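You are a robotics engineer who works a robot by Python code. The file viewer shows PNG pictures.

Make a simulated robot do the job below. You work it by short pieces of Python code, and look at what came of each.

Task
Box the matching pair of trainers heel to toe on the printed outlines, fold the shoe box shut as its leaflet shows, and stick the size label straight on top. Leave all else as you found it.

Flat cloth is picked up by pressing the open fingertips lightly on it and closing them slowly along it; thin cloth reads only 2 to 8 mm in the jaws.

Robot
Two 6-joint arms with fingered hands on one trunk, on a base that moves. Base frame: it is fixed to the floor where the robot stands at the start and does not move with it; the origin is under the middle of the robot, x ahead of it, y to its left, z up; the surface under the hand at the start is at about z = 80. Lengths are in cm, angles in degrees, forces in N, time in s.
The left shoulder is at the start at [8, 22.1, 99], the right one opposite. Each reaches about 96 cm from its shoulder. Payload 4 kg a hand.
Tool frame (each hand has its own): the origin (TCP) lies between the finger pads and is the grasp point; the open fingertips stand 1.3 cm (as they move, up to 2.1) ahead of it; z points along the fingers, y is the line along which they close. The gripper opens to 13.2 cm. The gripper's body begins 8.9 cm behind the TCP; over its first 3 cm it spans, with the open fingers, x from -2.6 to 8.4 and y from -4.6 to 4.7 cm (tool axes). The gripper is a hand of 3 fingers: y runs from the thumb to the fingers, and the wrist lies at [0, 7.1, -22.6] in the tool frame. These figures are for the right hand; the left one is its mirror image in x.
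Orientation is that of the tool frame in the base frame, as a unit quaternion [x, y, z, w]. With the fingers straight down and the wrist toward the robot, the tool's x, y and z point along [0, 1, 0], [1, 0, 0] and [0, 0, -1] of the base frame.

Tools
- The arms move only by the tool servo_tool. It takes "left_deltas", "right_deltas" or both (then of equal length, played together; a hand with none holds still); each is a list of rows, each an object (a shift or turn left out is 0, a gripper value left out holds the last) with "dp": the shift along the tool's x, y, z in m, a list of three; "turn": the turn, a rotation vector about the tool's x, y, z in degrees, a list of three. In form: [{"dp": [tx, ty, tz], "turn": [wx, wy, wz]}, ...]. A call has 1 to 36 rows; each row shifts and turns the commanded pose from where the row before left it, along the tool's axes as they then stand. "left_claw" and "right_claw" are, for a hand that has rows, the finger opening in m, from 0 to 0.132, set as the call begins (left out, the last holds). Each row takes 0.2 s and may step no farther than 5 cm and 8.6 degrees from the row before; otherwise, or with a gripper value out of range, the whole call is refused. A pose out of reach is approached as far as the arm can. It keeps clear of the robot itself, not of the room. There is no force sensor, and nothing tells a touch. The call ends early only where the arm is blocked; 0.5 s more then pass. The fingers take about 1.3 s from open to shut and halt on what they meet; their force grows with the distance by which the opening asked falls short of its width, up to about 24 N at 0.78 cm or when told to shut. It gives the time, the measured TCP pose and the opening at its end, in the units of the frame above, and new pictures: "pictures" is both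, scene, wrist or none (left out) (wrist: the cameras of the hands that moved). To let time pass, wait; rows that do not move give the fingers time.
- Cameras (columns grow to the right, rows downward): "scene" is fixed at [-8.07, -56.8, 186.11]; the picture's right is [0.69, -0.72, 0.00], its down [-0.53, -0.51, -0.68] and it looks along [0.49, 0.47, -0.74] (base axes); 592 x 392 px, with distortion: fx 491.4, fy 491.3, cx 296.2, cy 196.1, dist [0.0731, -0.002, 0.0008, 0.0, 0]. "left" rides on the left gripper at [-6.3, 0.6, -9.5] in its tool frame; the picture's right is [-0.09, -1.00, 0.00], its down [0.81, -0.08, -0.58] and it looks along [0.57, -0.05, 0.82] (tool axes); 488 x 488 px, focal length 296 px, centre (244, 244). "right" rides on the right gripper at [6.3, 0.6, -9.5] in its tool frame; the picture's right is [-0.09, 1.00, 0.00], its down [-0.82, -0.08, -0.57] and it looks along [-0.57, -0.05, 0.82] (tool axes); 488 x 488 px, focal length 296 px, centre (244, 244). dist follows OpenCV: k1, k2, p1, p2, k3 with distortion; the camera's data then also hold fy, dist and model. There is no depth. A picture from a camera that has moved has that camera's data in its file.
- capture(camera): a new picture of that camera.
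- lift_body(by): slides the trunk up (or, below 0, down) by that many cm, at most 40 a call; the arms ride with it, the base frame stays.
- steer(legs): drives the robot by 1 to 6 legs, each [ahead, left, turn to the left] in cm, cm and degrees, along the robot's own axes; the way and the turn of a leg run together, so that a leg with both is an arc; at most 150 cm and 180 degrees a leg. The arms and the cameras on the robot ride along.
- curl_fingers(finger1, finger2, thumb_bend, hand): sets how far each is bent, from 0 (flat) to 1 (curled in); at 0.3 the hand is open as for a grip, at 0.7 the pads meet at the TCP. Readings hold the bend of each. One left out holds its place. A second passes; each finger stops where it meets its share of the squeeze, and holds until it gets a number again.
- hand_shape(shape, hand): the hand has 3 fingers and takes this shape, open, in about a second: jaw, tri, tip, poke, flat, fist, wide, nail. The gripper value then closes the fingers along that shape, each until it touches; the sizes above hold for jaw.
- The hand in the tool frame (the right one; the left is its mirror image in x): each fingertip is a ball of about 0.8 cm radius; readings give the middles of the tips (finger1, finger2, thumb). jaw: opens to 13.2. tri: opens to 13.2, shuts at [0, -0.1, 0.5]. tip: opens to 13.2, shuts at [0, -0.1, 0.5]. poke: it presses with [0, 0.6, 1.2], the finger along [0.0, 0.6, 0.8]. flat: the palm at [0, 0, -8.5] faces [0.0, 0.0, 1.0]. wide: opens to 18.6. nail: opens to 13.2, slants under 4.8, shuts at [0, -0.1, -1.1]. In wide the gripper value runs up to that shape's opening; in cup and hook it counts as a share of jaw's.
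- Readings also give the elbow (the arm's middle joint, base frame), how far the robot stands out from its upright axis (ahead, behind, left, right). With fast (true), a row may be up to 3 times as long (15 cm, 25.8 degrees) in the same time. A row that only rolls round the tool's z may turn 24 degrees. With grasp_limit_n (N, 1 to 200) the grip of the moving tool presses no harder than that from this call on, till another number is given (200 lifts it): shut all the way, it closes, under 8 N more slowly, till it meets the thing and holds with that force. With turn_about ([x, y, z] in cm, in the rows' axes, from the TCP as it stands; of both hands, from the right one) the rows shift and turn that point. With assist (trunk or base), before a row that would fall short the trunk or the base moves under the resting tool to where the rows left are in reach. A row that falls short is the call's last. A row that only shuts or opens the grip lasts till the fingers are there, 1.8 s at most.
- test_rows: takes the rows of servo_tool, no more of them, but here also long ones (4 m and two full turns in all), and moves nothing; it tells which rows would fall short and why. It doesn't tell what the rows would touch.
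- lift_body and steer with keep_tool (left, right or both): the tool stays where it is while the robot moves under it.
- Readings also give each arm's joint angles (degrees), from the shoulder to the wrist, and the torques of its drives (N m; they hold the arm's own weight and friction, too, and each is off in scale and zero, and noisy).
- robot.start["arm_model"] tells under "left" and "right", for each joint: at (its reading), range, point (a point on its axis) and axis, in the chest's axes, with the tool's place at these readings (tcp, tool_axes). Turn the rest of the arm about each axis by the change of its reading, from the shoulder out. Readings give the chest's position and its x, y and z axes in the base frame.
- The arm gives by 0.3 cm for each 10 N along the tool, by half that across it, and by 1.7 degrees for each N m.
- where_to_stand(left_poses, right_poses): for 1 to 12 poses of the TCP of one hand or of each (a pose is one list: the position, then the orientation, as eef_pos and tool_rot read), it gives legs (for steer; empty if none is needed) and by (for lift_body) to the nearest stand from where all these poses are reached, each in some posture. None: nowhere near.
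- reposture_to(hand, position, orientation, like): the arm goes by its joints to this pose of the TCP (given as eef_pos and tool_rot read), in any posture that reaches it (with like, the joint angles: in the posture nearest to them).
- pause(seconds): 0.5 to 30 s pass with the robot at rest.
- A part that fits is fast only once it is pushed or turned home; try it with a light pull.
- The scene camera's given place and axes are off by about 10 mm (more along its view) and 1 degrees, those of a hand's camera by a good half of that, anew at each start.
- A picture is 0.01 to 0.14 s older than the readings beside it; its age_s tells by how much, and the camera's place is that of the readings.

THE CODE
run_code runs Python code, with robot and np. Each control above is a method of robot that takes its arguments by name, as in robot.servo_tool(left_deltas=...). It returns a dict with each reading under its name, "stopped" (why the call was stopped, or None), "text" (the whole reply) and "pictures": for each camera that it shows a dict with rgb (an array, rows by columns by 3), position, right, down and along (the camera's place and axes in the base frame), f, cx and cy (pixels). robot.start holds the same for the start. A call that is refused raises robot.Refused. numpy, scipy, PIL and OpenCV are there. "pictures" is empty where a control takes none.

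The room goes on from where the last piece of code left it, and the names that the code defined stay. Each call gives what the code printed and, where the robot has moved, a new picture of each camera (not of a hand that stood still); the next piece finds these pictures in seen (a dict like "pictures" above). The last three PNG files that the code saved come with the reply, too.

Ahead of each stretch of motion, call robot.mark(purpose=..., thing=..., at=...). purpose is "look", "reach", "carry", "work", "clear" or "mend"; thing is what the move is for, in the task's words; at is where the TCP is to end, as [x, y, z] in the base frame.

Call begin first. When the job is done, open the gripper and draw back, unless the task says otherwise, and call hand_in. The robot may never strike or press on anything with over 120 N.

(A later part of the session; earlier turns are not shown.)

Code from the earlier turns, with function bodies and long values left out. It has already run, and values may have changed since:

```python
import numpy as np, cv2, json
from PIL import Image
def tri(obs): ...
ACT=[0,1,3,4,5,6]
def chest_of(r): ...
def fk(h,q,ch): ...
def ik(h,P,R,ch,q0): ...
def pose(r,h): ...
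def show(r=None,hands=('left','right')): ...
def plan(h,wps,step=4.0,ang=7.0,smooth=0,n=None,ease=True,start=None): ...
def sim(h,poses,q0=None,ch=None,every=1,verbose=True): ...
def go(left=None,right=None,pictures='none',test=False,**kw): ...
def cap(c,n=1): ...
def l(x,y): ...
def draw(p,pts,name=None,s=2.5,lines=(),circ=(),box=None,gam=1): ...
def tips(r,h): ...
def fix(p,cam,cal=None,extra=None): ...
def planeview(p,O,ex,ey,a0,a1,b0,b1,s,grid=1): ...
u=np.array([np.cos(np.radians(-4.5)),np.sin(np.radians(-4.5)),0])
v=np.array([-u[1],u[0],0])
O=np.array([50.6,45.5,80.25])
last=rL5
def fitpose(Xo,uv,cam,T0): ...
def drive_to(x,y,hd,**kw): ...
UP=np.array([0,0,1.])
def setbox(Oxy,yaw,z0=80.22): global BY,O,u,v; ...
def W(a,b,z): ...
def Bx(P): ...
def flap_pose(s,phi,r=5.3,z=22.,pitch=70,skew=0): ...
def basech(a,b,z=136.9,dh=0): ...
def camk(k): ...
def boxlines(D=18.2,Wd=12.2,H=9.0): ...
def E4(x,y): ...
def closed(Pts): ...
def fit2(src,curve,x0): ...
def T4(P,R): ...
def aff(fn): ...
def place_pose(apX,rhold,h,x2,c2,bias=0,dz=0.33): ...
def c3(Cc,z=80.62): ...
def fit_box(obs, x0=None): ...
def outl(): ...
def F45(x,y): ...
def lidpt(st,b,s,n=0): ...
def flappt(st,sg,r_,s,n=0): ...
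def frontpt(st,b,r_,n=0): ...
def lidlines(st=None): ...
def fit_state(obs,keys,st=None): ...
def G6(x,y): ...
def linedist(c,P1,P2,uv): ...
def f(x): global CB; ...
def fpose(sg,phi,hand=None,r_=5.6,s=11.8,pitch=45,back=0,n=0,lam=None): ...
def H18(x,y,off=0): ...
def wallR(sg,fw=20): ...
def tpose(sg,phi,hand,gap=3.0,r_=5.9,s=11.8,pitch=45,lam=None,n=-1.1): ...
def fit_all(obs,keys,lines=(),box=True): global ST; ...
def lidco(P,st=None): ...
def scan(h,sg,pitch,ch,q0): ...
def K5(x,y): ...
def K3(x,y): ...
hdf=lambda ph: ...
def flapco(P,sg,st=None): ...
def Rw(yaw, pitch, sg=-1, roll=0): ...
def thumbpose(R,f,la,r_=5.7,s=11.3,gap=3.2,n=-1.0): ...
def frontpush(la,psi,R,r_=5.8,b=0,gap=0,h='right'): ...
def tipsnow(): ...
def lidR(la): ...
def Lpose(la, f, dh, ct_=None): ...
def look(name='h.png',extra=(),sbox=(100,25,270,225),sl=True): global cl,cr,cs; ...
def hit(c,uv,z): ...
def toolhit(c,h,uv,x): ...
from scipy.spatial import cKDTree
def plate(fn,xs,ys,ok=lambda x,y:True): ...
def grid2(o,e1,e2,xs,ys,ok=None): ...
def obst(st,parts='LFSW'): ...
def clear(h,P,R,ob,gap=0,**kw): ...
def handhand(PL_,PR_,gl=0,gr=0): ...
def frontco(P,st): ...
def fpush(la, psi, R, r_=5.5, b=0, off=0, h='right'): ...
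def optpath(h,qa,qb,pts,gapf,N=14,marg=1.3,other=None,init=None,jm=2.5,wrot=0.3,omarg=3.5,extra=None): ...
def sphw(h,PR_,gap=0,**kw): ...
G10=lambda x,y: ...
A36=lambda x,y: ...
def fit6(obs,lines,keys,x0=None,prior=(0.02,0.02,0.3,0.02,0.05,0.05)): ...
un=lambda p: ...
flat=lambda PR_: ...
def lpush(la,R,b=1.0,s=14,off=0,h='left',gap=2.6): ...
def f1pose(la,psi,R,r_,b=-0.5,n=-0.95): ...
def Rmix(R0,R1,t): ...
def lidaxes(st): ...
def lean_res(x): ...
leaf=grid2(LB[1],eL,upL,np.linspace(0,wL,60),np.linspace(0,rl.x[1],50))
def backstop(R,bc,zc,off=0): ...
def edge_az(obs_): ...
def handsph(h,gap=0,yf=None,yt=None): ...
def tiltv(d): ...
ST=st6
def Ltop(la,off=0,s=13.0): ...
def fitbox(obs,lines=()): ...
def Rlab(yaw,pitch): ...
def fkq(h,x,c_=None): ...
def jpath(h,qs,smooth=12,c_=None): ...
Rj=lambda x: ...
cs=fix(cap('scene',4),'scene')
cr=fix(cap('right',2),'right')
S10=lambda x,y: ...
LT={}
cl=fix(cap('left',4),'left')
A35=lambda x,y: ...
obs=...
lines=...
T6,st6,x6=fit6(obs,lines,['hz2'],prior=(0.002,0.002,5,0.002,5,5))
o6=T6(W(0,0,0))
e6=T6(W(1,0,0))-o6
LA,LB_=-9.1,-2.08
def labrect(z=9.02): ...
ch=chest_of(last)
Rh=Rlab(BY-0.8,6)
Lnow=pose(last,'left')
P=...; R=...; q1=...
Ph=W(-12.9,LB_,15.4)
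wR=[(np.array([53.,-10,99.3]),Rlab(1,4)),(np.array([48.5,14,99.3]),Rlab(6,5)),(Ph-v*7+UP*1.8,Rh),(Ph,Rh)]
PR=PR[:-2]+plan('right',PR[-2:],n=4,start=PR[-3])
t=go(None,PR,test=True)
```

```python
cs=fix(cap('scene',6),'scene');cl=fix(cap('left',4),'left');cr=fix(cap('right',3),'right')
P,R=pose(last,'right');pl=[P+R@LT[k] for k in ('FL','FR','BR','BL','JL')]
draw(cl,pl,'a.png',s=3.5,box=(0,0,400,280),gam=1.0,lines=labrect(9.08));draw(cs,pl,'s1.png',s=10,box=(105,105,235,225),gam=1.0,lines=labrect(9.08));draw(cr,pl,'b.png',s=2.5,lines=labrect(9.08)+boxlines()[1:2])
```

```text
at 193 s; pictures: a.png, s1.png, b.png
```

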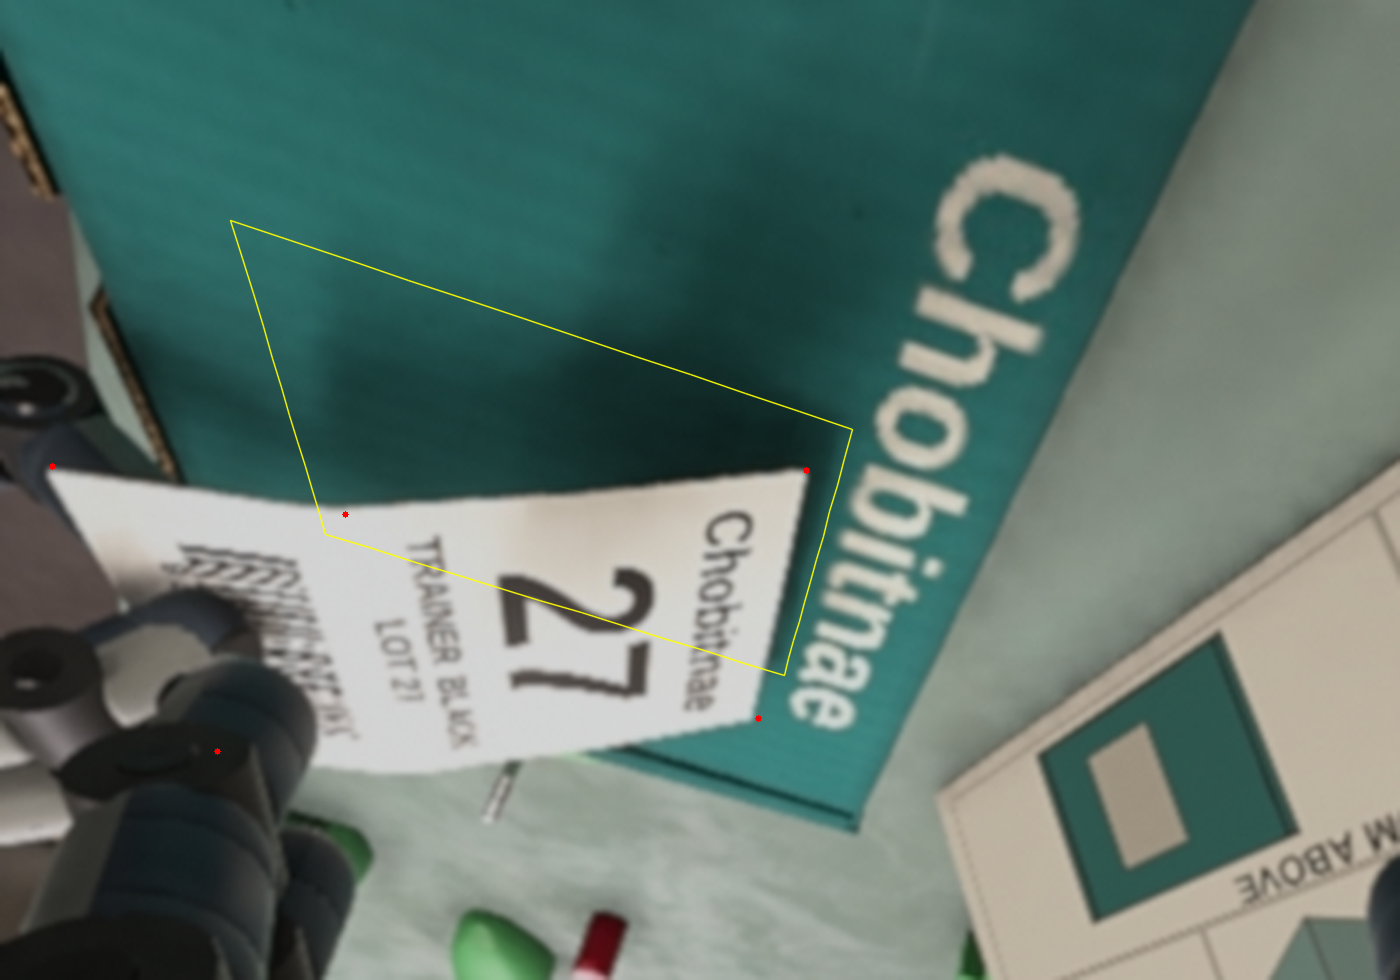

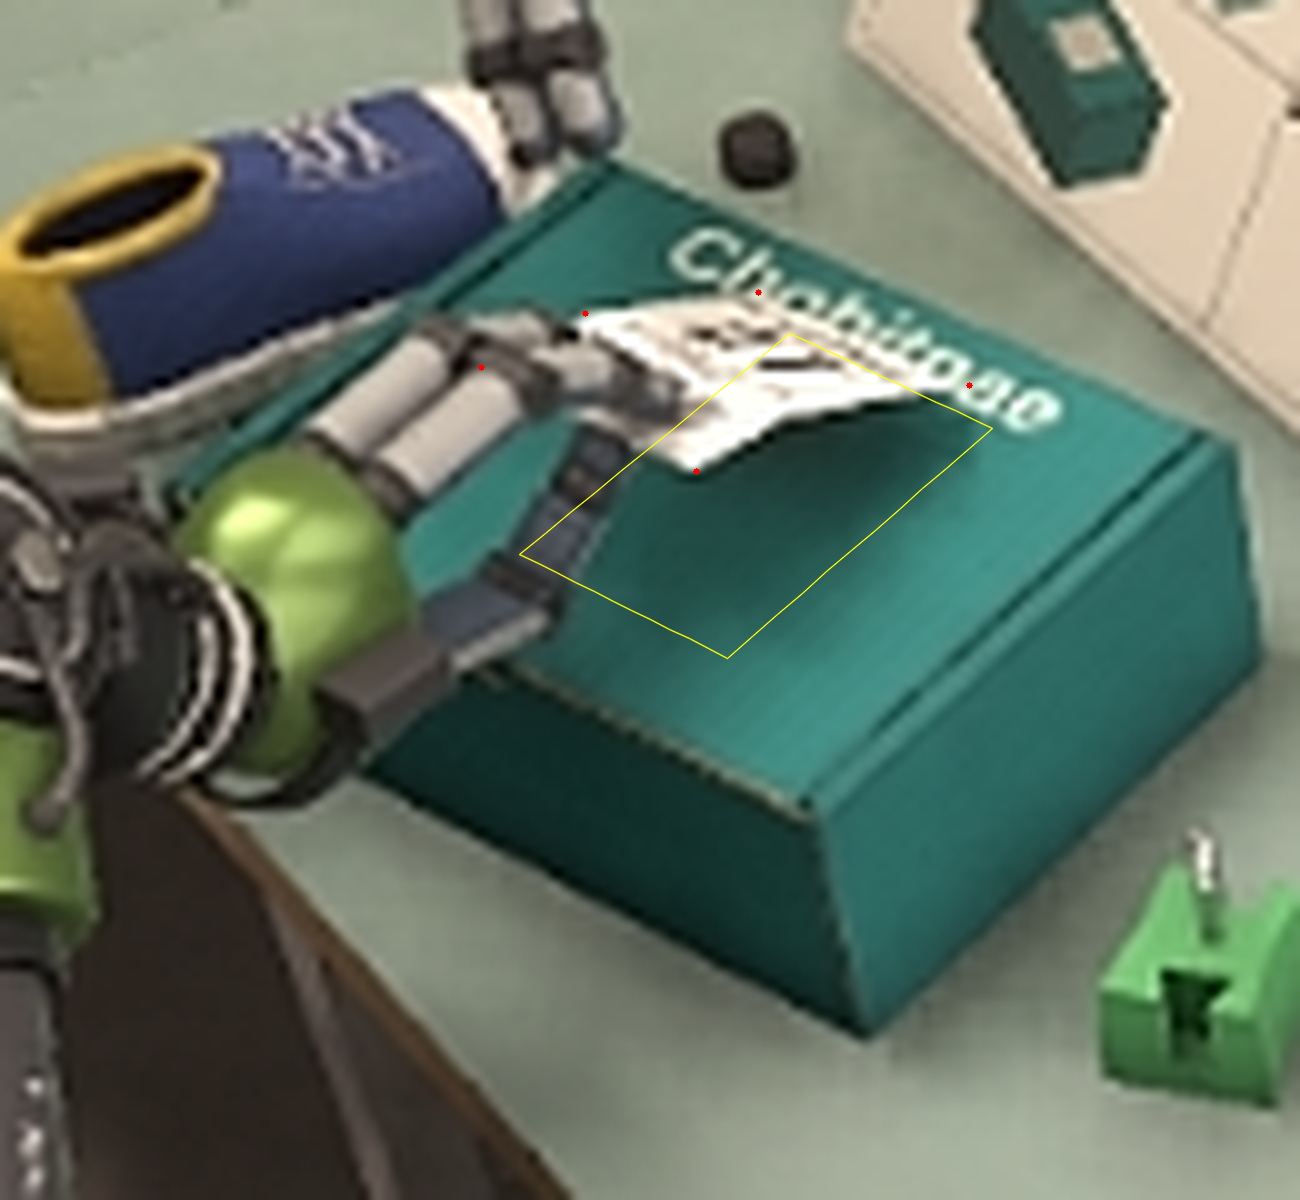

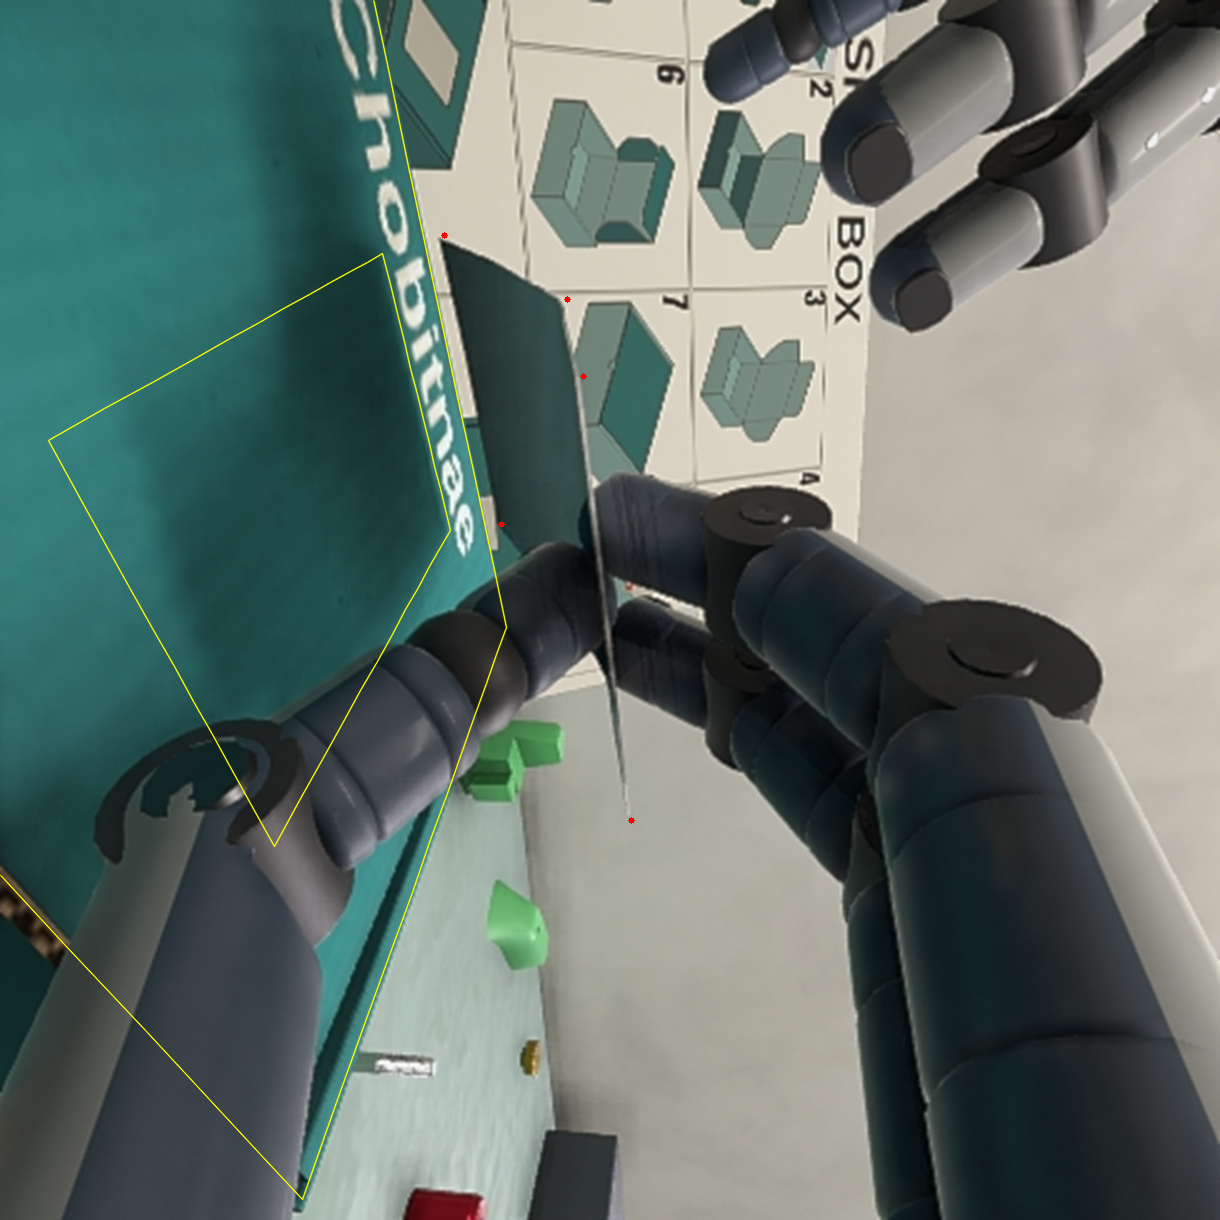

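```python
P,R=pose(last,'right');Xs={}
for k,ob_ in {'BL':[(cl,*A35(808,469)),(cr,*l(440,239))],'BR':[(cl,*A35(755,717)),(cr,*l(498,524)),(cs,*G10(968,388))],'FL':[(cl,*A35(44,469)),(cr,*l(579,377))],'FR':[(cs,*G10(697,474)),(cr,*l(629,818))],'JL':[(cl,*A35(335,507)),(cr,*l(561,303))]}.items():
    X,e=tri(ob_);Xs[k]=X;print(k,Bx(X),((X-P)@R).round(2),e)
Bc={k:Bx(x) for k,x in Xs.items()}
ang=lambda d:np.degrees(np.arctan2(d[1],d[0]))
print('left edge',ang(Bc['BL']-Bc['FL']),'right edge',ang(Bc['BR']-Bc['FR']),'far edge',ang(Bc['BL']-Bc['BR'])-90,'near edge',ang(Bc['FL']-Bc['FR'])-90,'hand',np.degrees(np.arctan2(R[1,2],R[0,2]))-BY,'roll',np.degrees(np.arcsin(R[2,0])))
```

```text
BL [-3.93  2.06 10.77] [ 3.88 -3.38  9.78] [array([ 0. , -0.1]), array([0.1, 0.1])]
BR [-3.75 -5.61 10.75] [-3.78 -3.36  9.99] [array([ 0.3, -0.4]), array([0.4, 0.4]), array([-0., -0.])]
FL [-14.3    1.99  15.52] [ 3.77  0.24 -1.04] [array([ 0.3, -1.1]), array([1.8, 1.1])]
FR [-14.18  -5.73  15.43] [-3.94  0.17 -0.88] [array([-0. , -0.1]), array([-0.4,  0.4])]
JL [-10.53   1.97  14.66] [ 3.76 -0.21  2.8 ] [array([-0.,  0.]), array([-0., -0.])]
left edge 0.4093042311821223 right edge 0.6567201984235094 far edge 1.331716169354138 near edge 0.8879090009099997 hand -0.25147629329121024 roll 0.03965974765880811
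at 193 s; pictures: none, as the robot has not moved
```

```python
from scipy.optimize import minimize
ZL=9.08;Ls_=3.81
def labshape(th,h):
    p1=np.radians(th+6.0);t_=np.radians(th);jx=2.83*np.cos(t_)-0.2*np.sin(t_);jz=h-2.83*np.sin(t_)-0.2*np.cos(t_)
    E=lambda x:0.5*((x[0]-p1)**2+(x[1]-x[0])**2)-0.168*(1.5*np.sin(x[0])+0.5*np.sin(x[1]))
    r=minimize(E,[p1,p1*0.5],constraints=[{'type':'ineq','fun':lambda x:jz-Ls_*(np.sin(x[0])+np.sin(x[1]))},{'type':'ineq','fun':lambda x:jz-Ls_*np.sin(x[0])}],method='SLSQP')
    return jx+Ls_*np.cos(r.x).sum(),jz-Ls_*np.sin(r.x).sum(),np.degrees(r.x).round(1)
print(labshape(6.3,15.17-ZL))
AF=LA+5.72;seqs=[(8.5,5.9),(11,5.55),(13,5.25),(16,4.9),(19,4.55),(22,4.2),(25,3.85),(28,3.5),(30,3.3)]
PRl=[];ob=obst(dict(ST,lam=90,hz=ZL-0.15-9.25),'LW')
for th,h_ in seqs:
    dx,dz,an=labshape(th,h_);R=Rlab(BY-0.95,th);P=W(AF-dx,LB_+0.13,ZL+h_);PRl.append((P,R))
    print(th,h_,round(AF-dx,2),round(dz,2),an,clear('right',P,R,ob,yf=0.68,yt=0.51))
print('released thumb',clear('right',*PRl[-1],ob,yf=1.2,yt=1.25))
qr=sim('right',PRl,verbose=False)[0];print(qr[ACT])
ch=chest_of(last)
def segd(A,B_): 
    a=np.linspace(A[0],A[1],25);b=np.linspace(B_[0],B_[1],25);return np.linalg.norm(a[:,None]-b[None],axis=2).min()
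for yw,pt in [(-80,88),(-85,80),(-90,88),(-95,84)]:
    R=Rw(yw,pt,sg=1);P=W(AF-1.9,LB_,ZL+1.15);q1,e=ik('left',P,R,ch,last['left_joint angles']);pl_=fk('left',q1,ch)[2];pr_=fk('right',qr,ch)[2]
    print(yw,pt,q1[ACT],'e%.1f'%e,handhand((P,R),PRl[-1]),'forearm-right wrist %.1f'%segd((pl_[3],pl_[5]),(pr_[5],pr_[6])),'forearms %.1f'%segd((pl_[3],pl_[5]),(pr_[3],pr_[5])))
```

```text
(np.float64(9.319450988333859), np.float64(1.6600383003810126), array([29., 33.]))
8.5 5.9 -12.55 1.16 [30.8 34.8] {'lid': (1.68, 'th.2'), 'walls': (2.18, 'th.2')}
11 5.55 -12.36 0.45 [33.  36.8] {'lid': (1.53, 'th.2'), 'walls': (2.09, 'th.2')}
13 5.25 -12.3 0.0 [33.8 37.1] {'lid': (1.4, 'th.2'), 'walls': (1.97, 'th.2')}
16 4.9 -12.57 0.0 [30.9 31.2] {'lid': (1.31, 'th.2'), 'walls': (1.68, 'th.2')}
19 4.55 -12.79 0.0 [28.2 25.5] {'lid': (1.22, 'th.2'), 'walls': (1.45, 'th.2')}
22 4.2 -12.94 0.0 [25.6 20. ] {'lid': (1.14, 'th.2'), 'walls': (1.29, 'th.2')}
25 3.85 -13.05 0.0 [23.2 14.7] {'lid': (1.07, 'th.2'), 'walls': (1.16, 'th.2')}
28 3.5 -13.1 0.0 [20.9  9.6] {'lid': (1.01, 'th.2'), 'walls': (1.06, 'th.2')}
30 3.3 -13.11 0.0 [19.6  6.5] {'lid': (0.98, 'th.1'), 'walls': (1.04, 'th.2')}
released thumb {'lid': (0.53, 'th.1'), 'walls': (0.81, 'th.2')}
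[ -41.4    -2.    128.85  -13.42 -110.67   33.03]
-80 88 [ -29.35   20.54  104.67  -24.33  -92.17 -145.39] e0.0 (2.0, 'f1.2', 'f1.0') forearm-right wrist 7.2 forearms 9.3
-85 80 [ -25.49   17.47  108.74  -14.    -87.35 -147.39] e0.0 (1.9, 'f1.2', 'f1.0') forearm-right wrist 9.5 forearms 11.2
-90 88 [ -28.03   19.72  105.96  -17.85  -89.28 -154.15] e0.0 (2.1, 'f1.2', 'f1.0') forearm-right wrist 8.0 forearms 9.9
-95 84 [ -25.52   18.48  107.64  -10.44  -86.97 -157.68] e0.0 (2.1, 'f2.2', 'f2.0') forearm-right wrist 9.5 forearms 11.2
at 193 s; pictures: none, as the robot has not moved
```

```python
PRl=[]
for th,h_ in seqs:
    dx,dz,an=labshape(th,h_);PRl.append((W(AF-dx-0.06,LB_+0.13,ZL+h_),Rlab(BY-0.95,th)))
Pl,Rl=pose(last,'left');f1c=np.array([-1.2,0.1,0.37])
def Ldab(a_,b_,off,R=None):
    R=Rl if R is None else R;return W(a_,b_,ZL+0.85+off)-R@f1c,R
Lh=Ldab(AF-1.75,LB_+0.1,2.0)
PLl=[(Pl,Rl)]*2+plan('left',[(Lh[0]+UP*3+u*0.8,Rl),Lh],n=7,smooth=2,start=(Pl,Rl))
q1=np.array(last['left_joint angles']);qr=np.array(last['right_joint angles'])
for i in range(9):
    q1,e=ik('left',*PLl[i],ch,q1);qr,e2=ik('right',*PRl[i],ch,qr);pl_=fk('left',q1,ch)[2];pr_=fk('right',qr,ch)[2]
    print(i,Bx(PLl[i][0]),handhand(PLl[i],PRl[i],max(0,13.2-2.0*max(0,i-1)),0),'fa %.1f'%segd((pl_[3],pl_[5]),(pr_[5],pr_[6])))
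print(handhand(Ldab(AF-1.75,LB_+0.1,-0.3),PRl[-1]),clear('left',*Ldab(AF-1.75,LB_+0.1,0),ob))
print(go(PLl,PRl,test=True))
```

```text
0 [-1.59  3.8  19.17] (4.5, 'f2', 'f1.1') fa 19.3
1 [-1.59  3.8  19.17] (4.5, 'f2', 'f1.1') fa 19.2
2 [-1.86  3.05 18.79] (4.6, 'f2', 'f1.1') fa 18.7
3 [-2.39  1.56 18.03] (4.2, 'f1', 'f1.1') fa 17.7
4 [-2.93  0.07 17.26] (4.1, 'f1.0', 'f1.1') fa 16.7
5 [-3.47 -1.41 16.48] (4.0, 'f1.1', 'f1.1') fa 15.6
6 [-4.04 -2.51 15.25] (3.7, 'f1.1', 'f1.1') fa 14.6
7 [-4.55 -2.84 13.63] (3.3, 'f1.1', 'f1.1') fa 14.1
8 [-4.77 -2.84 12.77] (3.1, 'f1.2', 'f1.1') fa 13.8
(2.8, 'f1.2', 'f1.0') {'lid': (0.05, 'f1'), 'walls': (2.7, 'th.1')}
every row is in reach
left fingertips at the last pose, as now bent (base frame): [[39.8, 39.1, 93.2], [40.7, 37.2, 94.3], [54.0, 43.5, 91.6]]
right fingertips at the last pose, as now bent (base frame): [[39.3, 41.1, 92.8], [39.7, 38.7, 92.8], [38.8, 39.7, 91.8]]
at 193 s; pictures: scene
```

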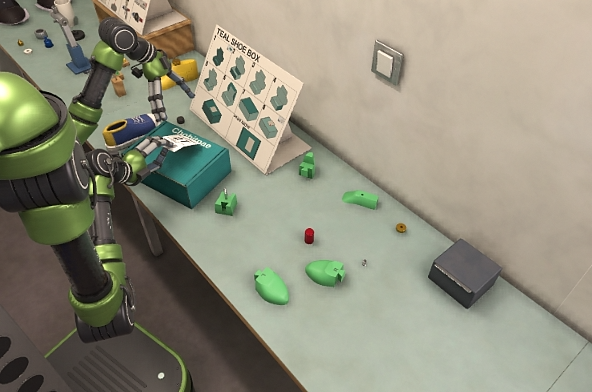

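```python
PLl=[(Pl,Rl)]*3+plan('left',[(Lh[0]+UP*3+u*1.0,Rl),Lh],n=8,smooth=2,start=(Pl,Rl))
PR2=plan('right',PRl,n=11)
robot.mark(purpose='carry',thing='size label',at=PRl[-1][0].tolist())
r=go(PLl,PR2,left_claw=0.0);print(r['stopped']);show();print(last['right_fingertips'],last['left_fingertips'],Bx(pose(last,'right')[0]),Bx(PRl[-1][0]))
cs=fix(cap('scene',6),'scene');cl=fix(cap('left',4),'left');cr=fix(cap('right',3),'right')
draw(cl,[],'a.png',s=2.5,lines=labrect(ZL));draw(cs,[],'s1.png',s=10,box=(105,105,235,225),lines=labrect(ZL));draw(cr,[],'b.png',s=2.5,lines=labrect(ZL))
```

```text
None
left P [47.01, 41.08, 93.07] z [0.03, -0.47, -0.88] y [-0.92, -0.35, 0.15] w 5.91 q [ -17.8   18.6  110.3    2.6  -89.4 -138.8]
right P [38.81, 39.8, 92.33] z [0.85, 0.18, -0.5] y [0.49, 0.11, 0.87] w 0.0 q [ -41.5   -2.5  129.2  -13.9 -110.5   32.9]
base [-8.61, 31.99, 10.0] chest [-8.44, 31.97, 130.11] t 196.2
[[1.2, 0.65, 0.51], [-1.14, 0.71, 0.52], [0.06, -0.51, 0.34]] [[-1.2, 4.04, 0.51], [1.17, 3.86, 0.59], [0.07, -3.58, 0.43]] [-13.04  -2.1   12.11] [-13.17  -1.95  12.38]
at 197 s; pictures: scene, right, left, a.png, s1.png, b.png
```

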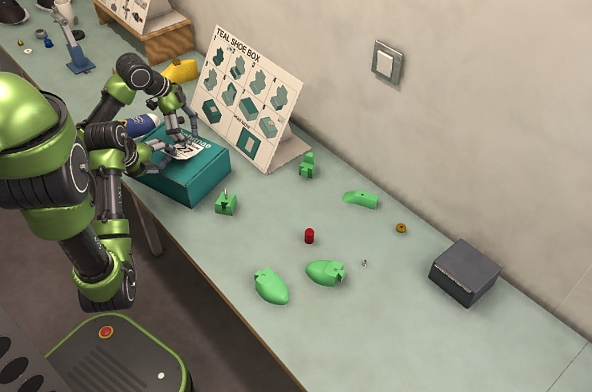

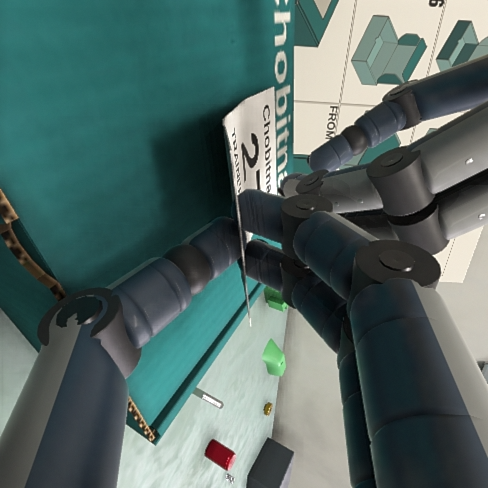

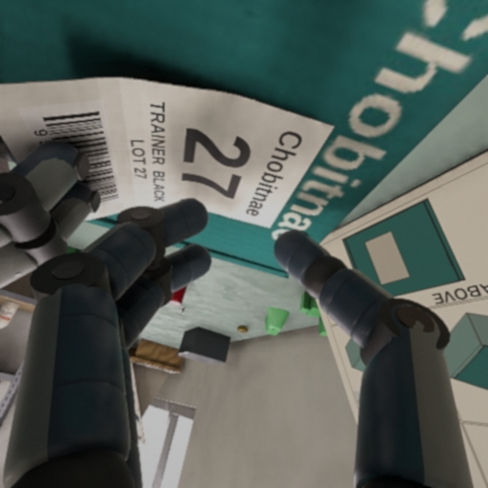

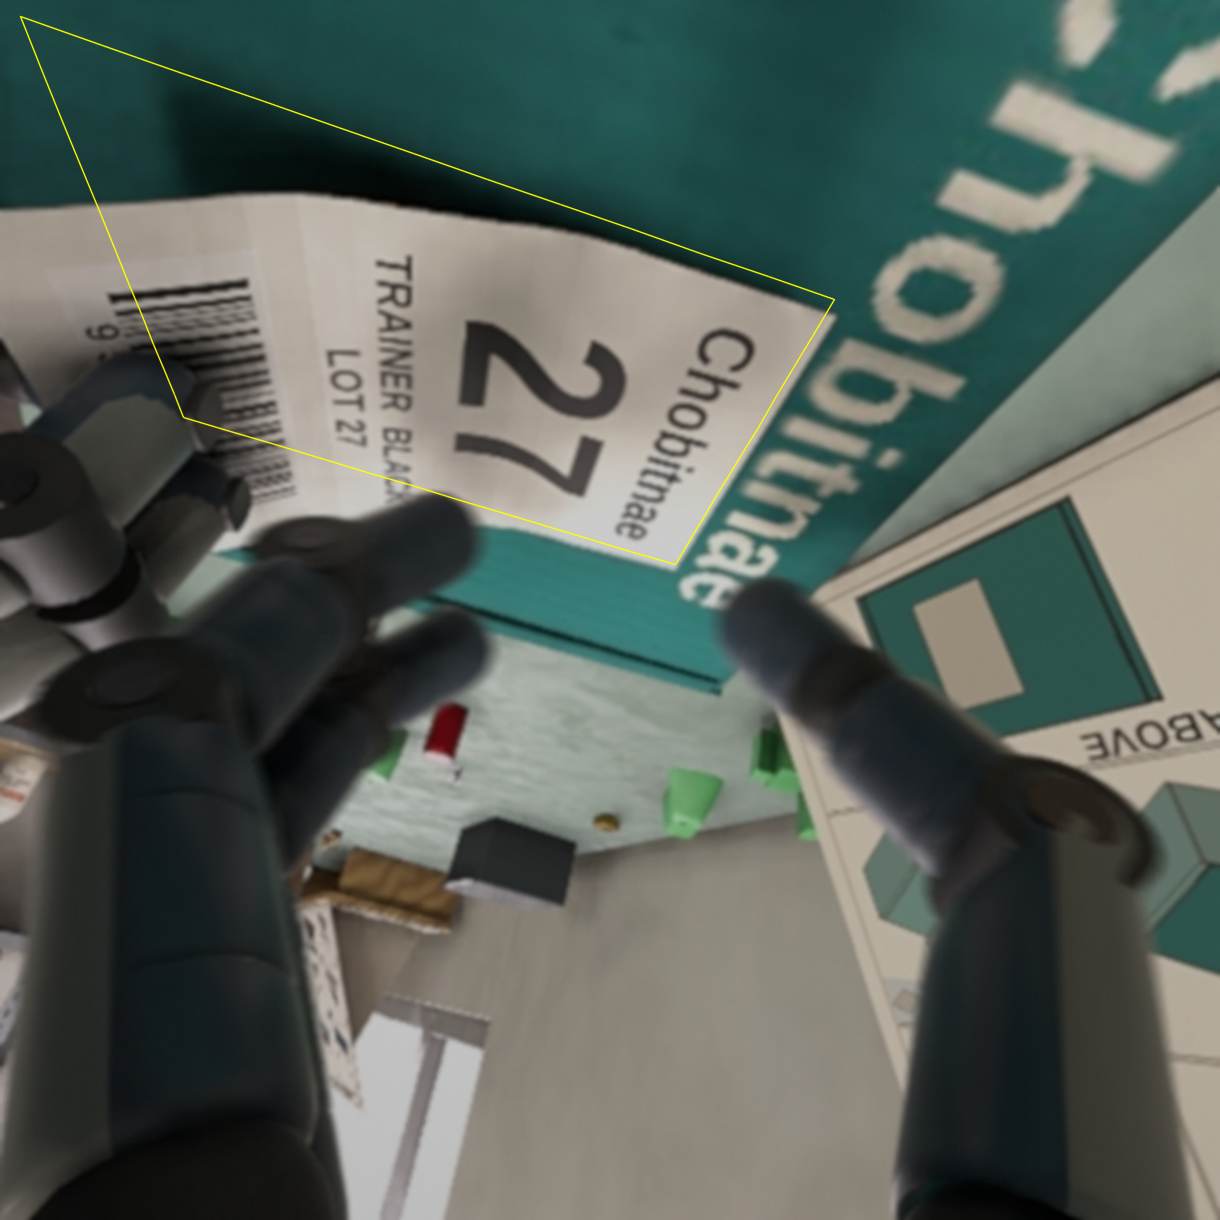

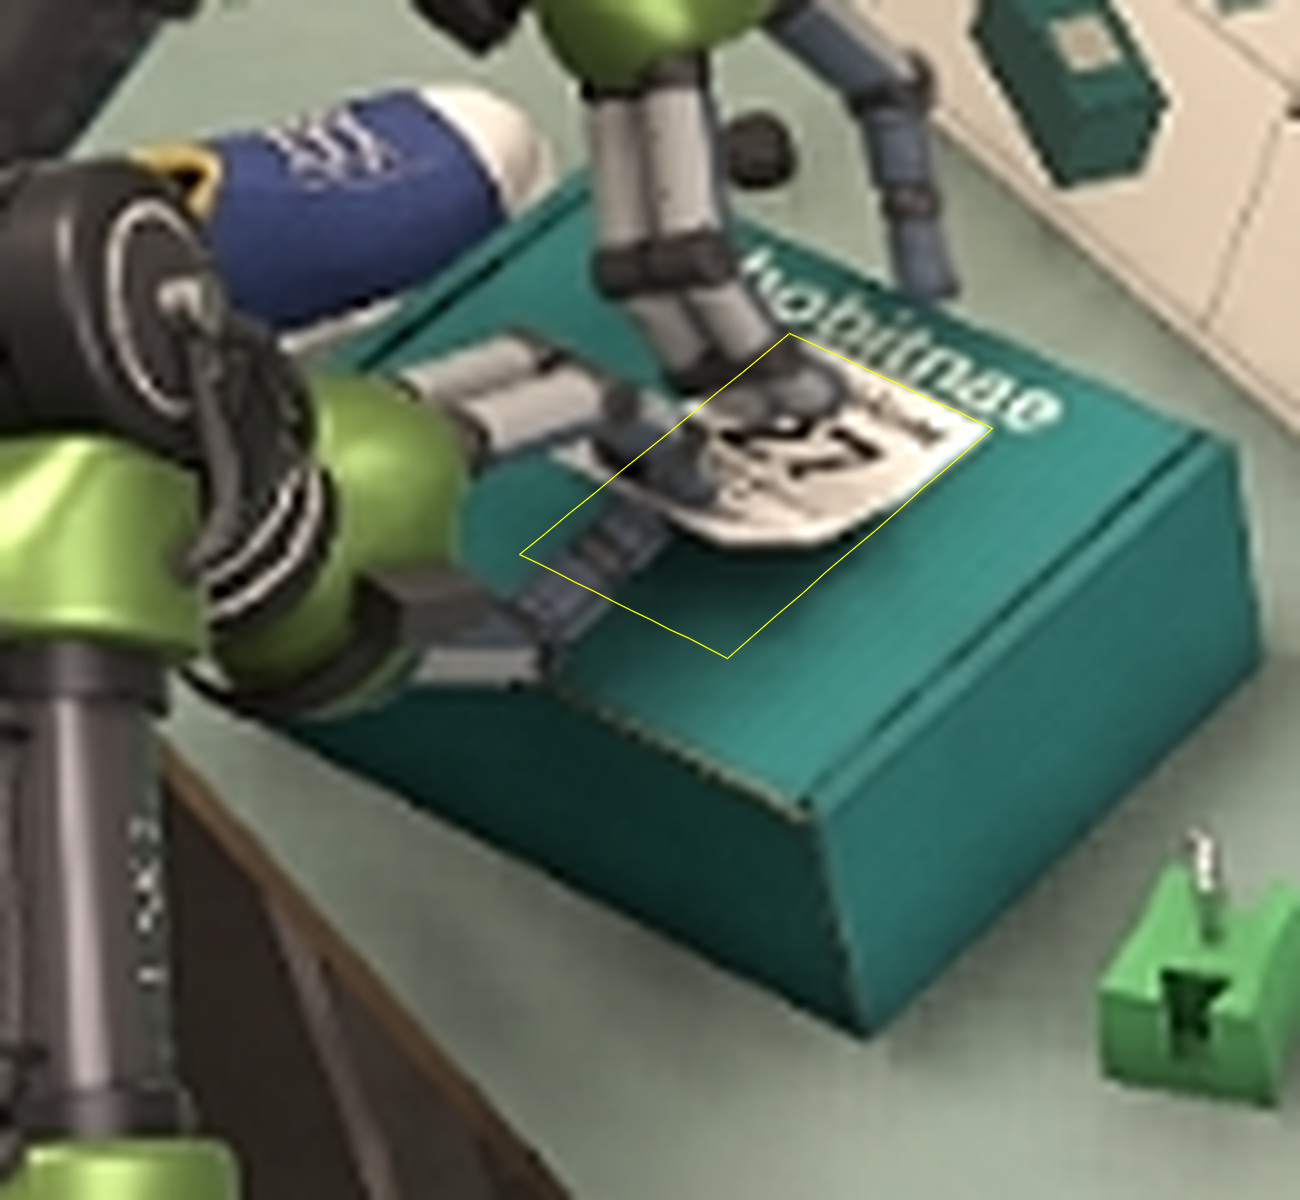

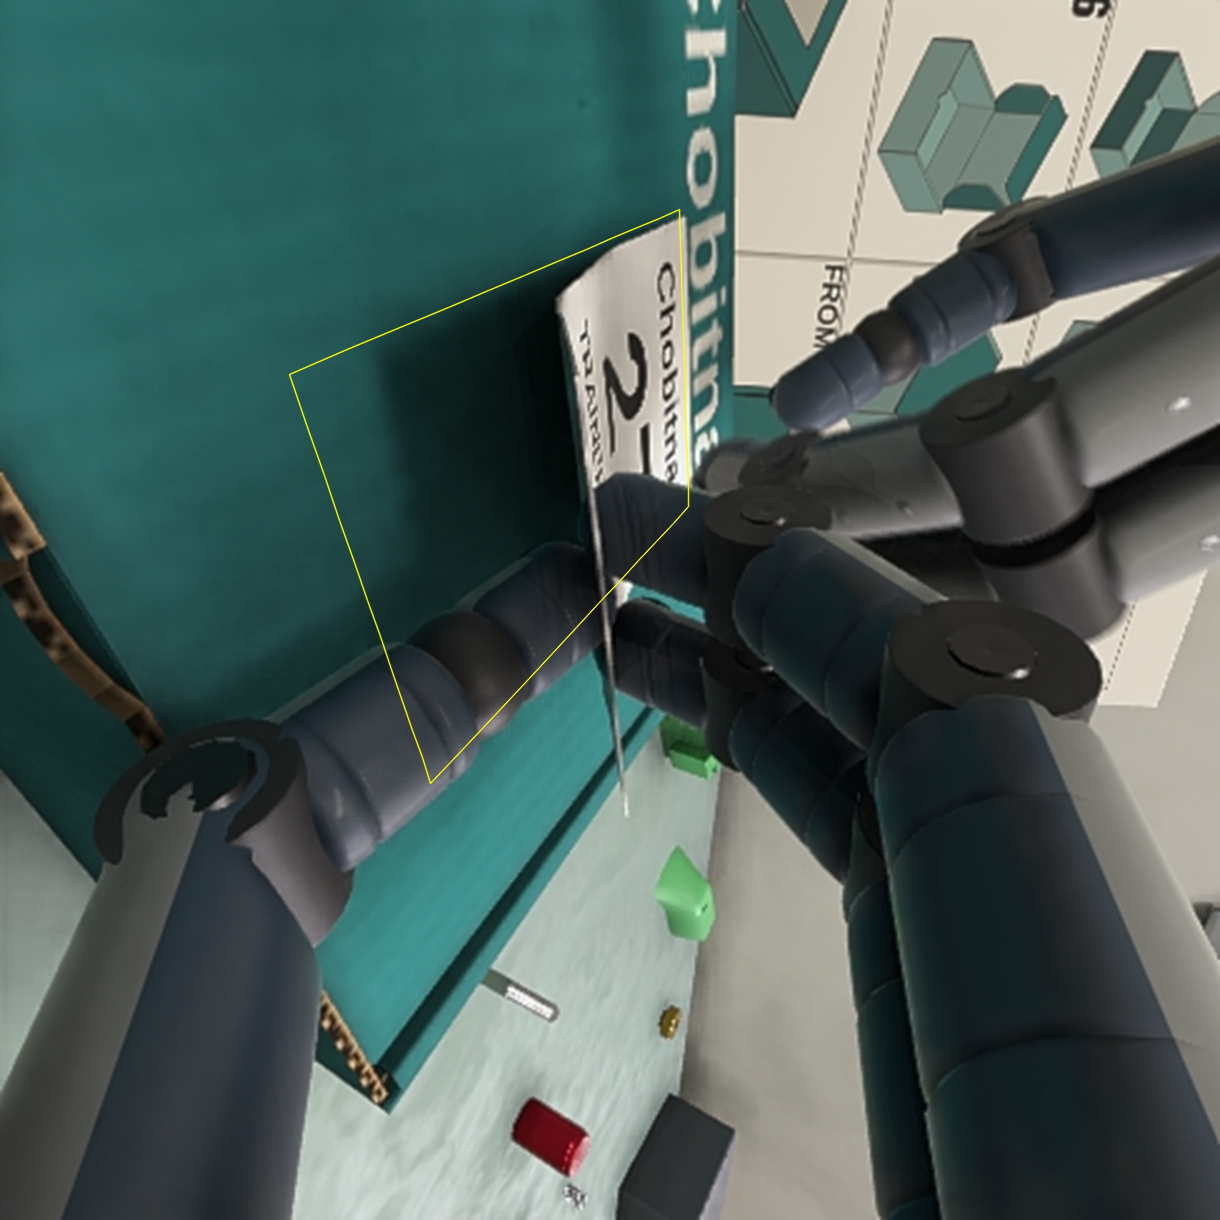

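```python
import inspect
print(tipsnow())
print(f1c, Rl, Lh)
```

```text
{'left': array([[45.4, 41.2, 92.2],
       [46.5, 39.4, 93.3],
       [48. , 41.2, 92.6]]), 'right': array([[39.3, 41.1, 92.8],
       [39.7, 38.7, 92.8],
       [38.7, 39.7, 91.8]])}
[-1.2   0.1   0.37] [[ 0.38 -0.92  0.03]
 [-0.81 -0.35 -0.47]
 [ 0.44  0.15 -0.88]] (array([47.04, 40.9 , 92.99]), array([[ 0.38, -0.92,  0.03],
       [-0.81, -0.35, -0.47],
       [ 0.44,  0.15, -0.88]]))
at 198 s; pictures: scene, left
```

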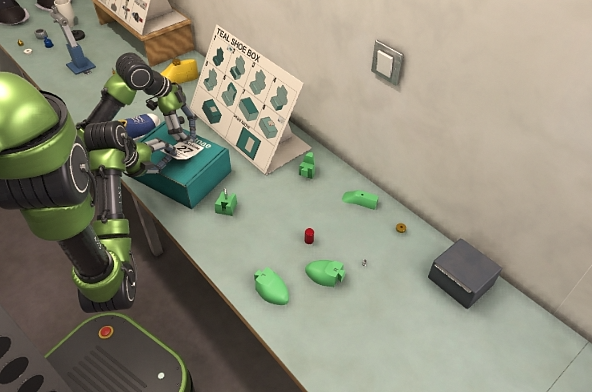

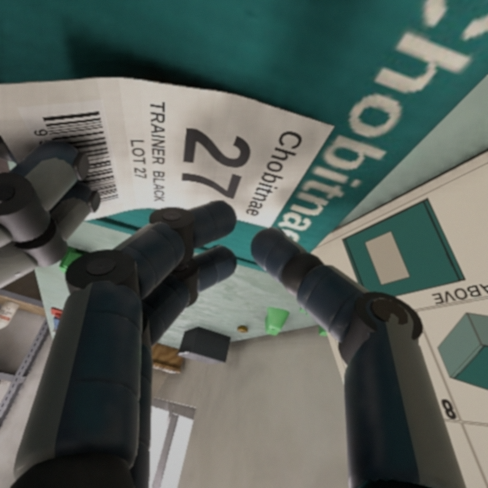

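```python
T=tipsnow()
PL,RL=pose(last,'left');PR,RR=pose(last,'right')
print('left tips tool',np.round((T['left']-PL)@RL,2))
print('left tips box',[np.round(Bx(p),2) for p in T['left']])
print('right tips box',[np.round(Bx(p),2) for p in T['right']])
cs=fix(cap('scene',3),'scene');cl=fix(cap('left',2),'left');cr=fix(cap('right',2),'right')
a_=draw(cl,[],s=1.8,lines=labrect(ZL)+boxlines(),gam=0.8);b_=draw(cr,[],s=1.8,lines=labrect(ZL)+boxlines(),gam=0.8)
Image.fromarray(np.hstack([a_,b_])).save('h.png')
draw(cs,[],'s2.png',s=8,box=(105,105,235,225),gam=0.8,lines=labrect(ZL))
print(last['text'][:1500])
```

```text
left tips tool [[-1.1   1.31  0.66]
 [ 1.27  1.1   0.56]
 [ 0.07 -1.03  0.39]]
left tips box [array([-6.31, -2.19, 11.98]), array([-5.63, -4.19, 13.08]), array([-3.77, -2.76, 12.38])]
right tips box [array([-12.28,  -0.94,  12.58]), array([-12.42,  -3.37,  12.58]), array([-13.17,  -2.18,  11.58])]
clock: 196.2
left_eef_pos: [47.01, 41.08, 93.07]
left_tool_rot: [0.809, -0.536, 0.148, 0.191]
left_gripper_width: 5.91
left_shape: jaw
left_bend: [0.5, 0.51, 0.54]
left_fingertips: [[-1.2, 4.04, 0.51], [1.17, 3.86, 0.59], [0.07, -3.58, 0.43]]
left_joint angles: [-17.8, 18.6, 0.0, 110.3, 2.6, -89.4, -138.8]
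left_joint torques: [0.51, 14.64, -0.18, 9.35, 0.11, 0.39, 0.14]
left_elbow: [10.8, 52.92, 95.56]
right_eef_pos: [38.81, 39.8, 92.33]
right_tool_rot: [0.545, 0.673, 0.387, 0.317]
right_gripper_width: 0.0
right_shape: jaw
right_bend: [0.71, 0.71, 0.7]
right_fingertips: [[1.2, 0.65, 0.51], [-1.14, 0.71, 0.52], [0.06, -0.51, 0.34]]
right_joint angles: [-41.5, -2.5, 0.0, 129.2, -13.9, -110.5, 32.9]
right_joint torques: [0.42, 7.6, -0.99, 7.47, 0.02, 0.28, -0.16]
right_elbow: [4.22, 13.16, 92.48]
left joints allow a turn about the tool's z of: [30.0, -30.0]
right joints allow a turn about the tool's z of: [120.0, -10.0]
trunk travel left (down, up): [-55.2, 28.8]
robot x, y, heading: [-8.61, 31.99, 10.0]
stands out: [63.9, 29.0, 31.1, 32.2]
chest position: [-8.44, 31.97, 130.11]
chest axes: [[0.985, 0.1727, -0.002], [-0.1727, 0.985, 0.0], [0.002, 0.0004, 1.0]]
at 198 s; pictures: scene, h.png, s2.png
```

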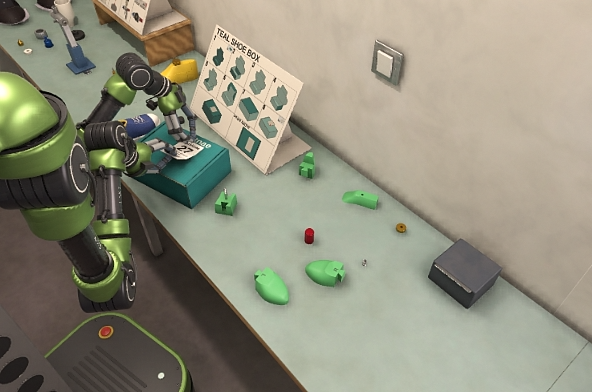

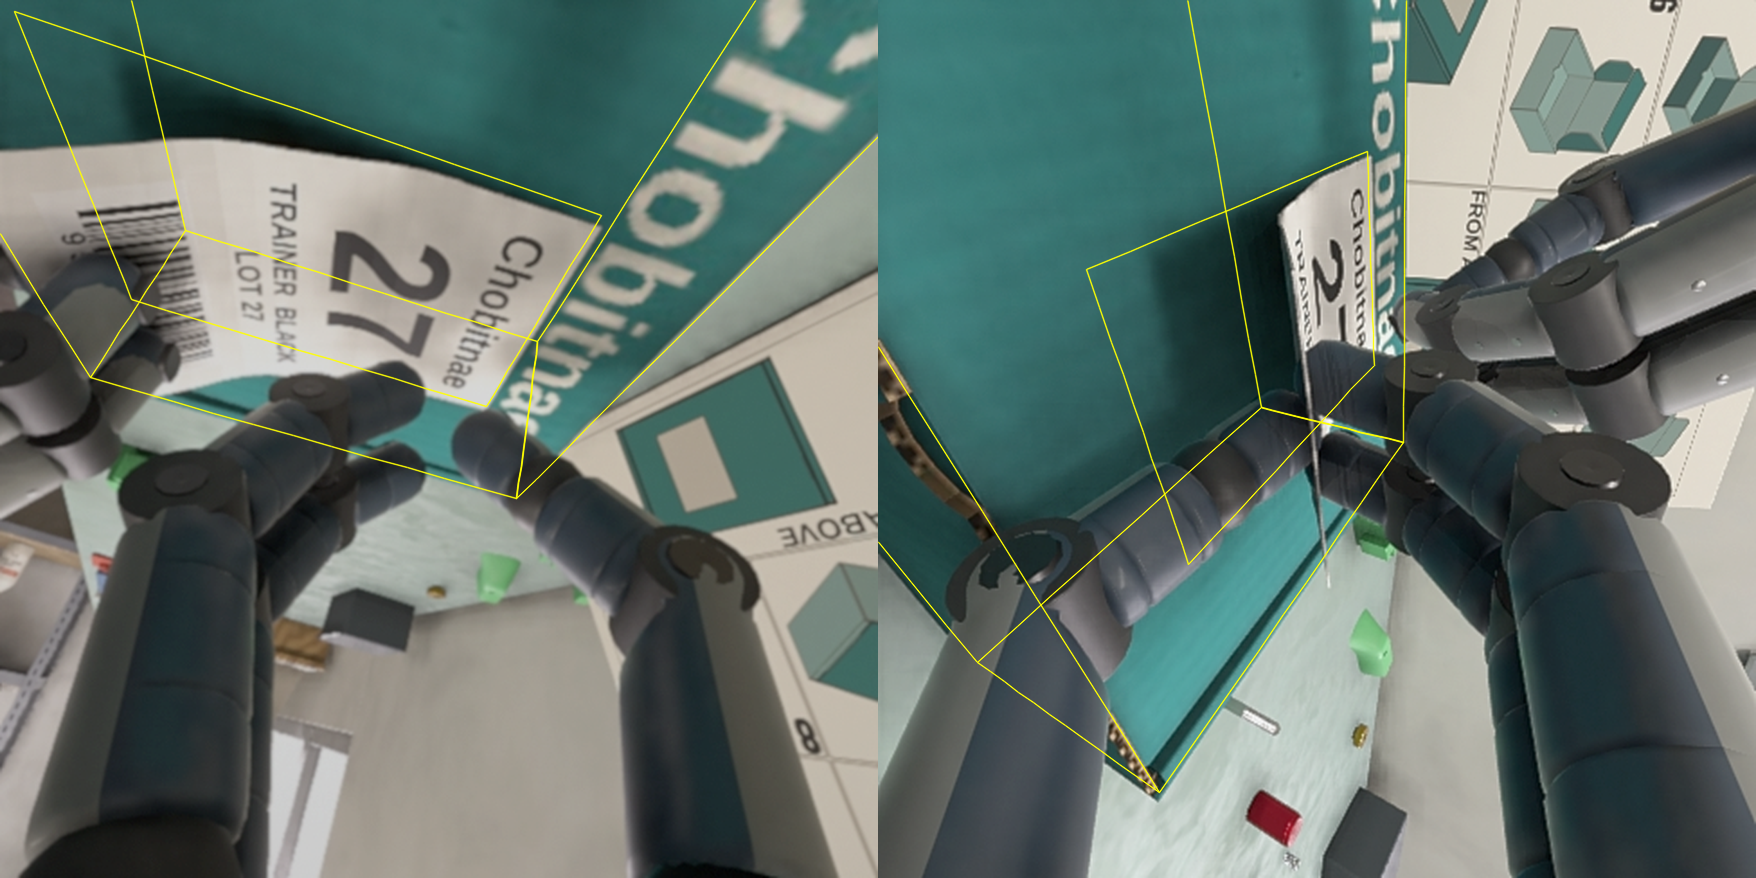

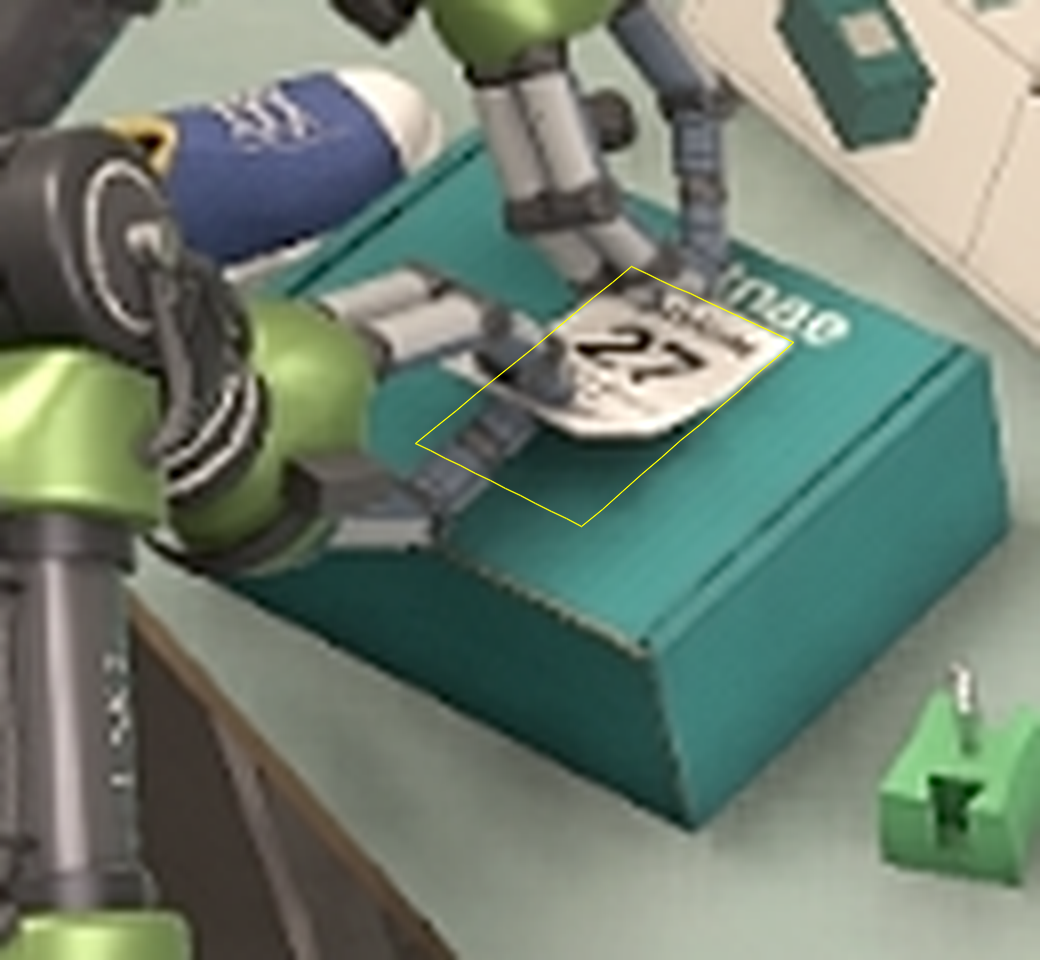

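```python
Pd=Ldab(-5.15,-2.0,-0.3)
PL,RL=pose(last,'left')
print(Pd[0],Bx(Pd[0]),Pd[0]-PL, handhand(Pd,pose(last,'right')))
ps=[(PL+(Pd[0]-PL)*t,Pd[1]) for t in (0.1,0.28,0.48,0.66,0.8,0.9,0.96,1.0)]
print(go(left=ps,test=True)[:400])
robot.mark(purpose='work',thing='size label',at=[round(float(x),1) for x in Pd[0]])
r=go(left=ps,left_claw=0.0)
show()
T=tipsnow()
print('left tips box',[np.round(Bx(p),2) for p in tips(last,'left')])
print('err',pose(last,'left')[0]-Pd[0], last['left_joint torques'], last['left_fingertips'])
cs=fix(cap('scene',3),'scene');cl=fix(cap('left',2),'left');cr=fix(cap('right',2),'right')
a_=draw(cl,[],s=1.8,lines=labrect(ZL)+boxlines(),gam=0.8);b_=draw(cr,[],s=1.8,lines=labrect(ZL)+boxlines(),gam=0.8)
Image.fromarray(np.hstack([a_,b_])).save('h.png')
draw(cs,[],'s2.png',s=8,box=(105,105,235,225),gam=0.8,lines=labrect(ZL))
```

```text
[47.02 40.87 90.69] [-4.79 -2.86 10.47] [ 0.01 -0.21 -2.38] (2.7, 'f1.2', 'f1.0')
every row is in reach
left fingertips at the last pose, as now bent (base frame): [[45.4, 41.0, 89.8], [46.5, 39.2, 90.9], [48.0, 41.0, 90.2]]
left P [47.16, 40.79, 90.94] z [0.03, -0.47, -0.88] y [-0.92, -0.35, 0.15] w 0.02 q [ -18.    17.   108.5    2.5  -86.  -138.8]
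right P [38.83, 39.76, 92.28] z [0.85, 0.17, -0.5] y [0.49, 0.11, 0.87] w 0.0 q [ -41.4   -2.5  129.   -13.8 -110.4   32.9]
base [-8.61, 31.99, 10.0] chest [-8.47, 31.96, 130.12] t 199.9
left tips box [array([-5.22, -2.14,  9.87]), array([-4.57, -4.16, 10.96]), array([-4.74, -2.98, 10.6 ])]
err [ 0.14 -0.08  0.25] [0.65, 11.39, -0.14, 6.54, -0.36, 0.2, -0.09] [[-1.21, 0.28, 0.4], [1.16, 0.09, 0.33], [-0.06, 0.04, 0.11]]
at 200 s; pictures: scene, left, h.png, s2.png
```

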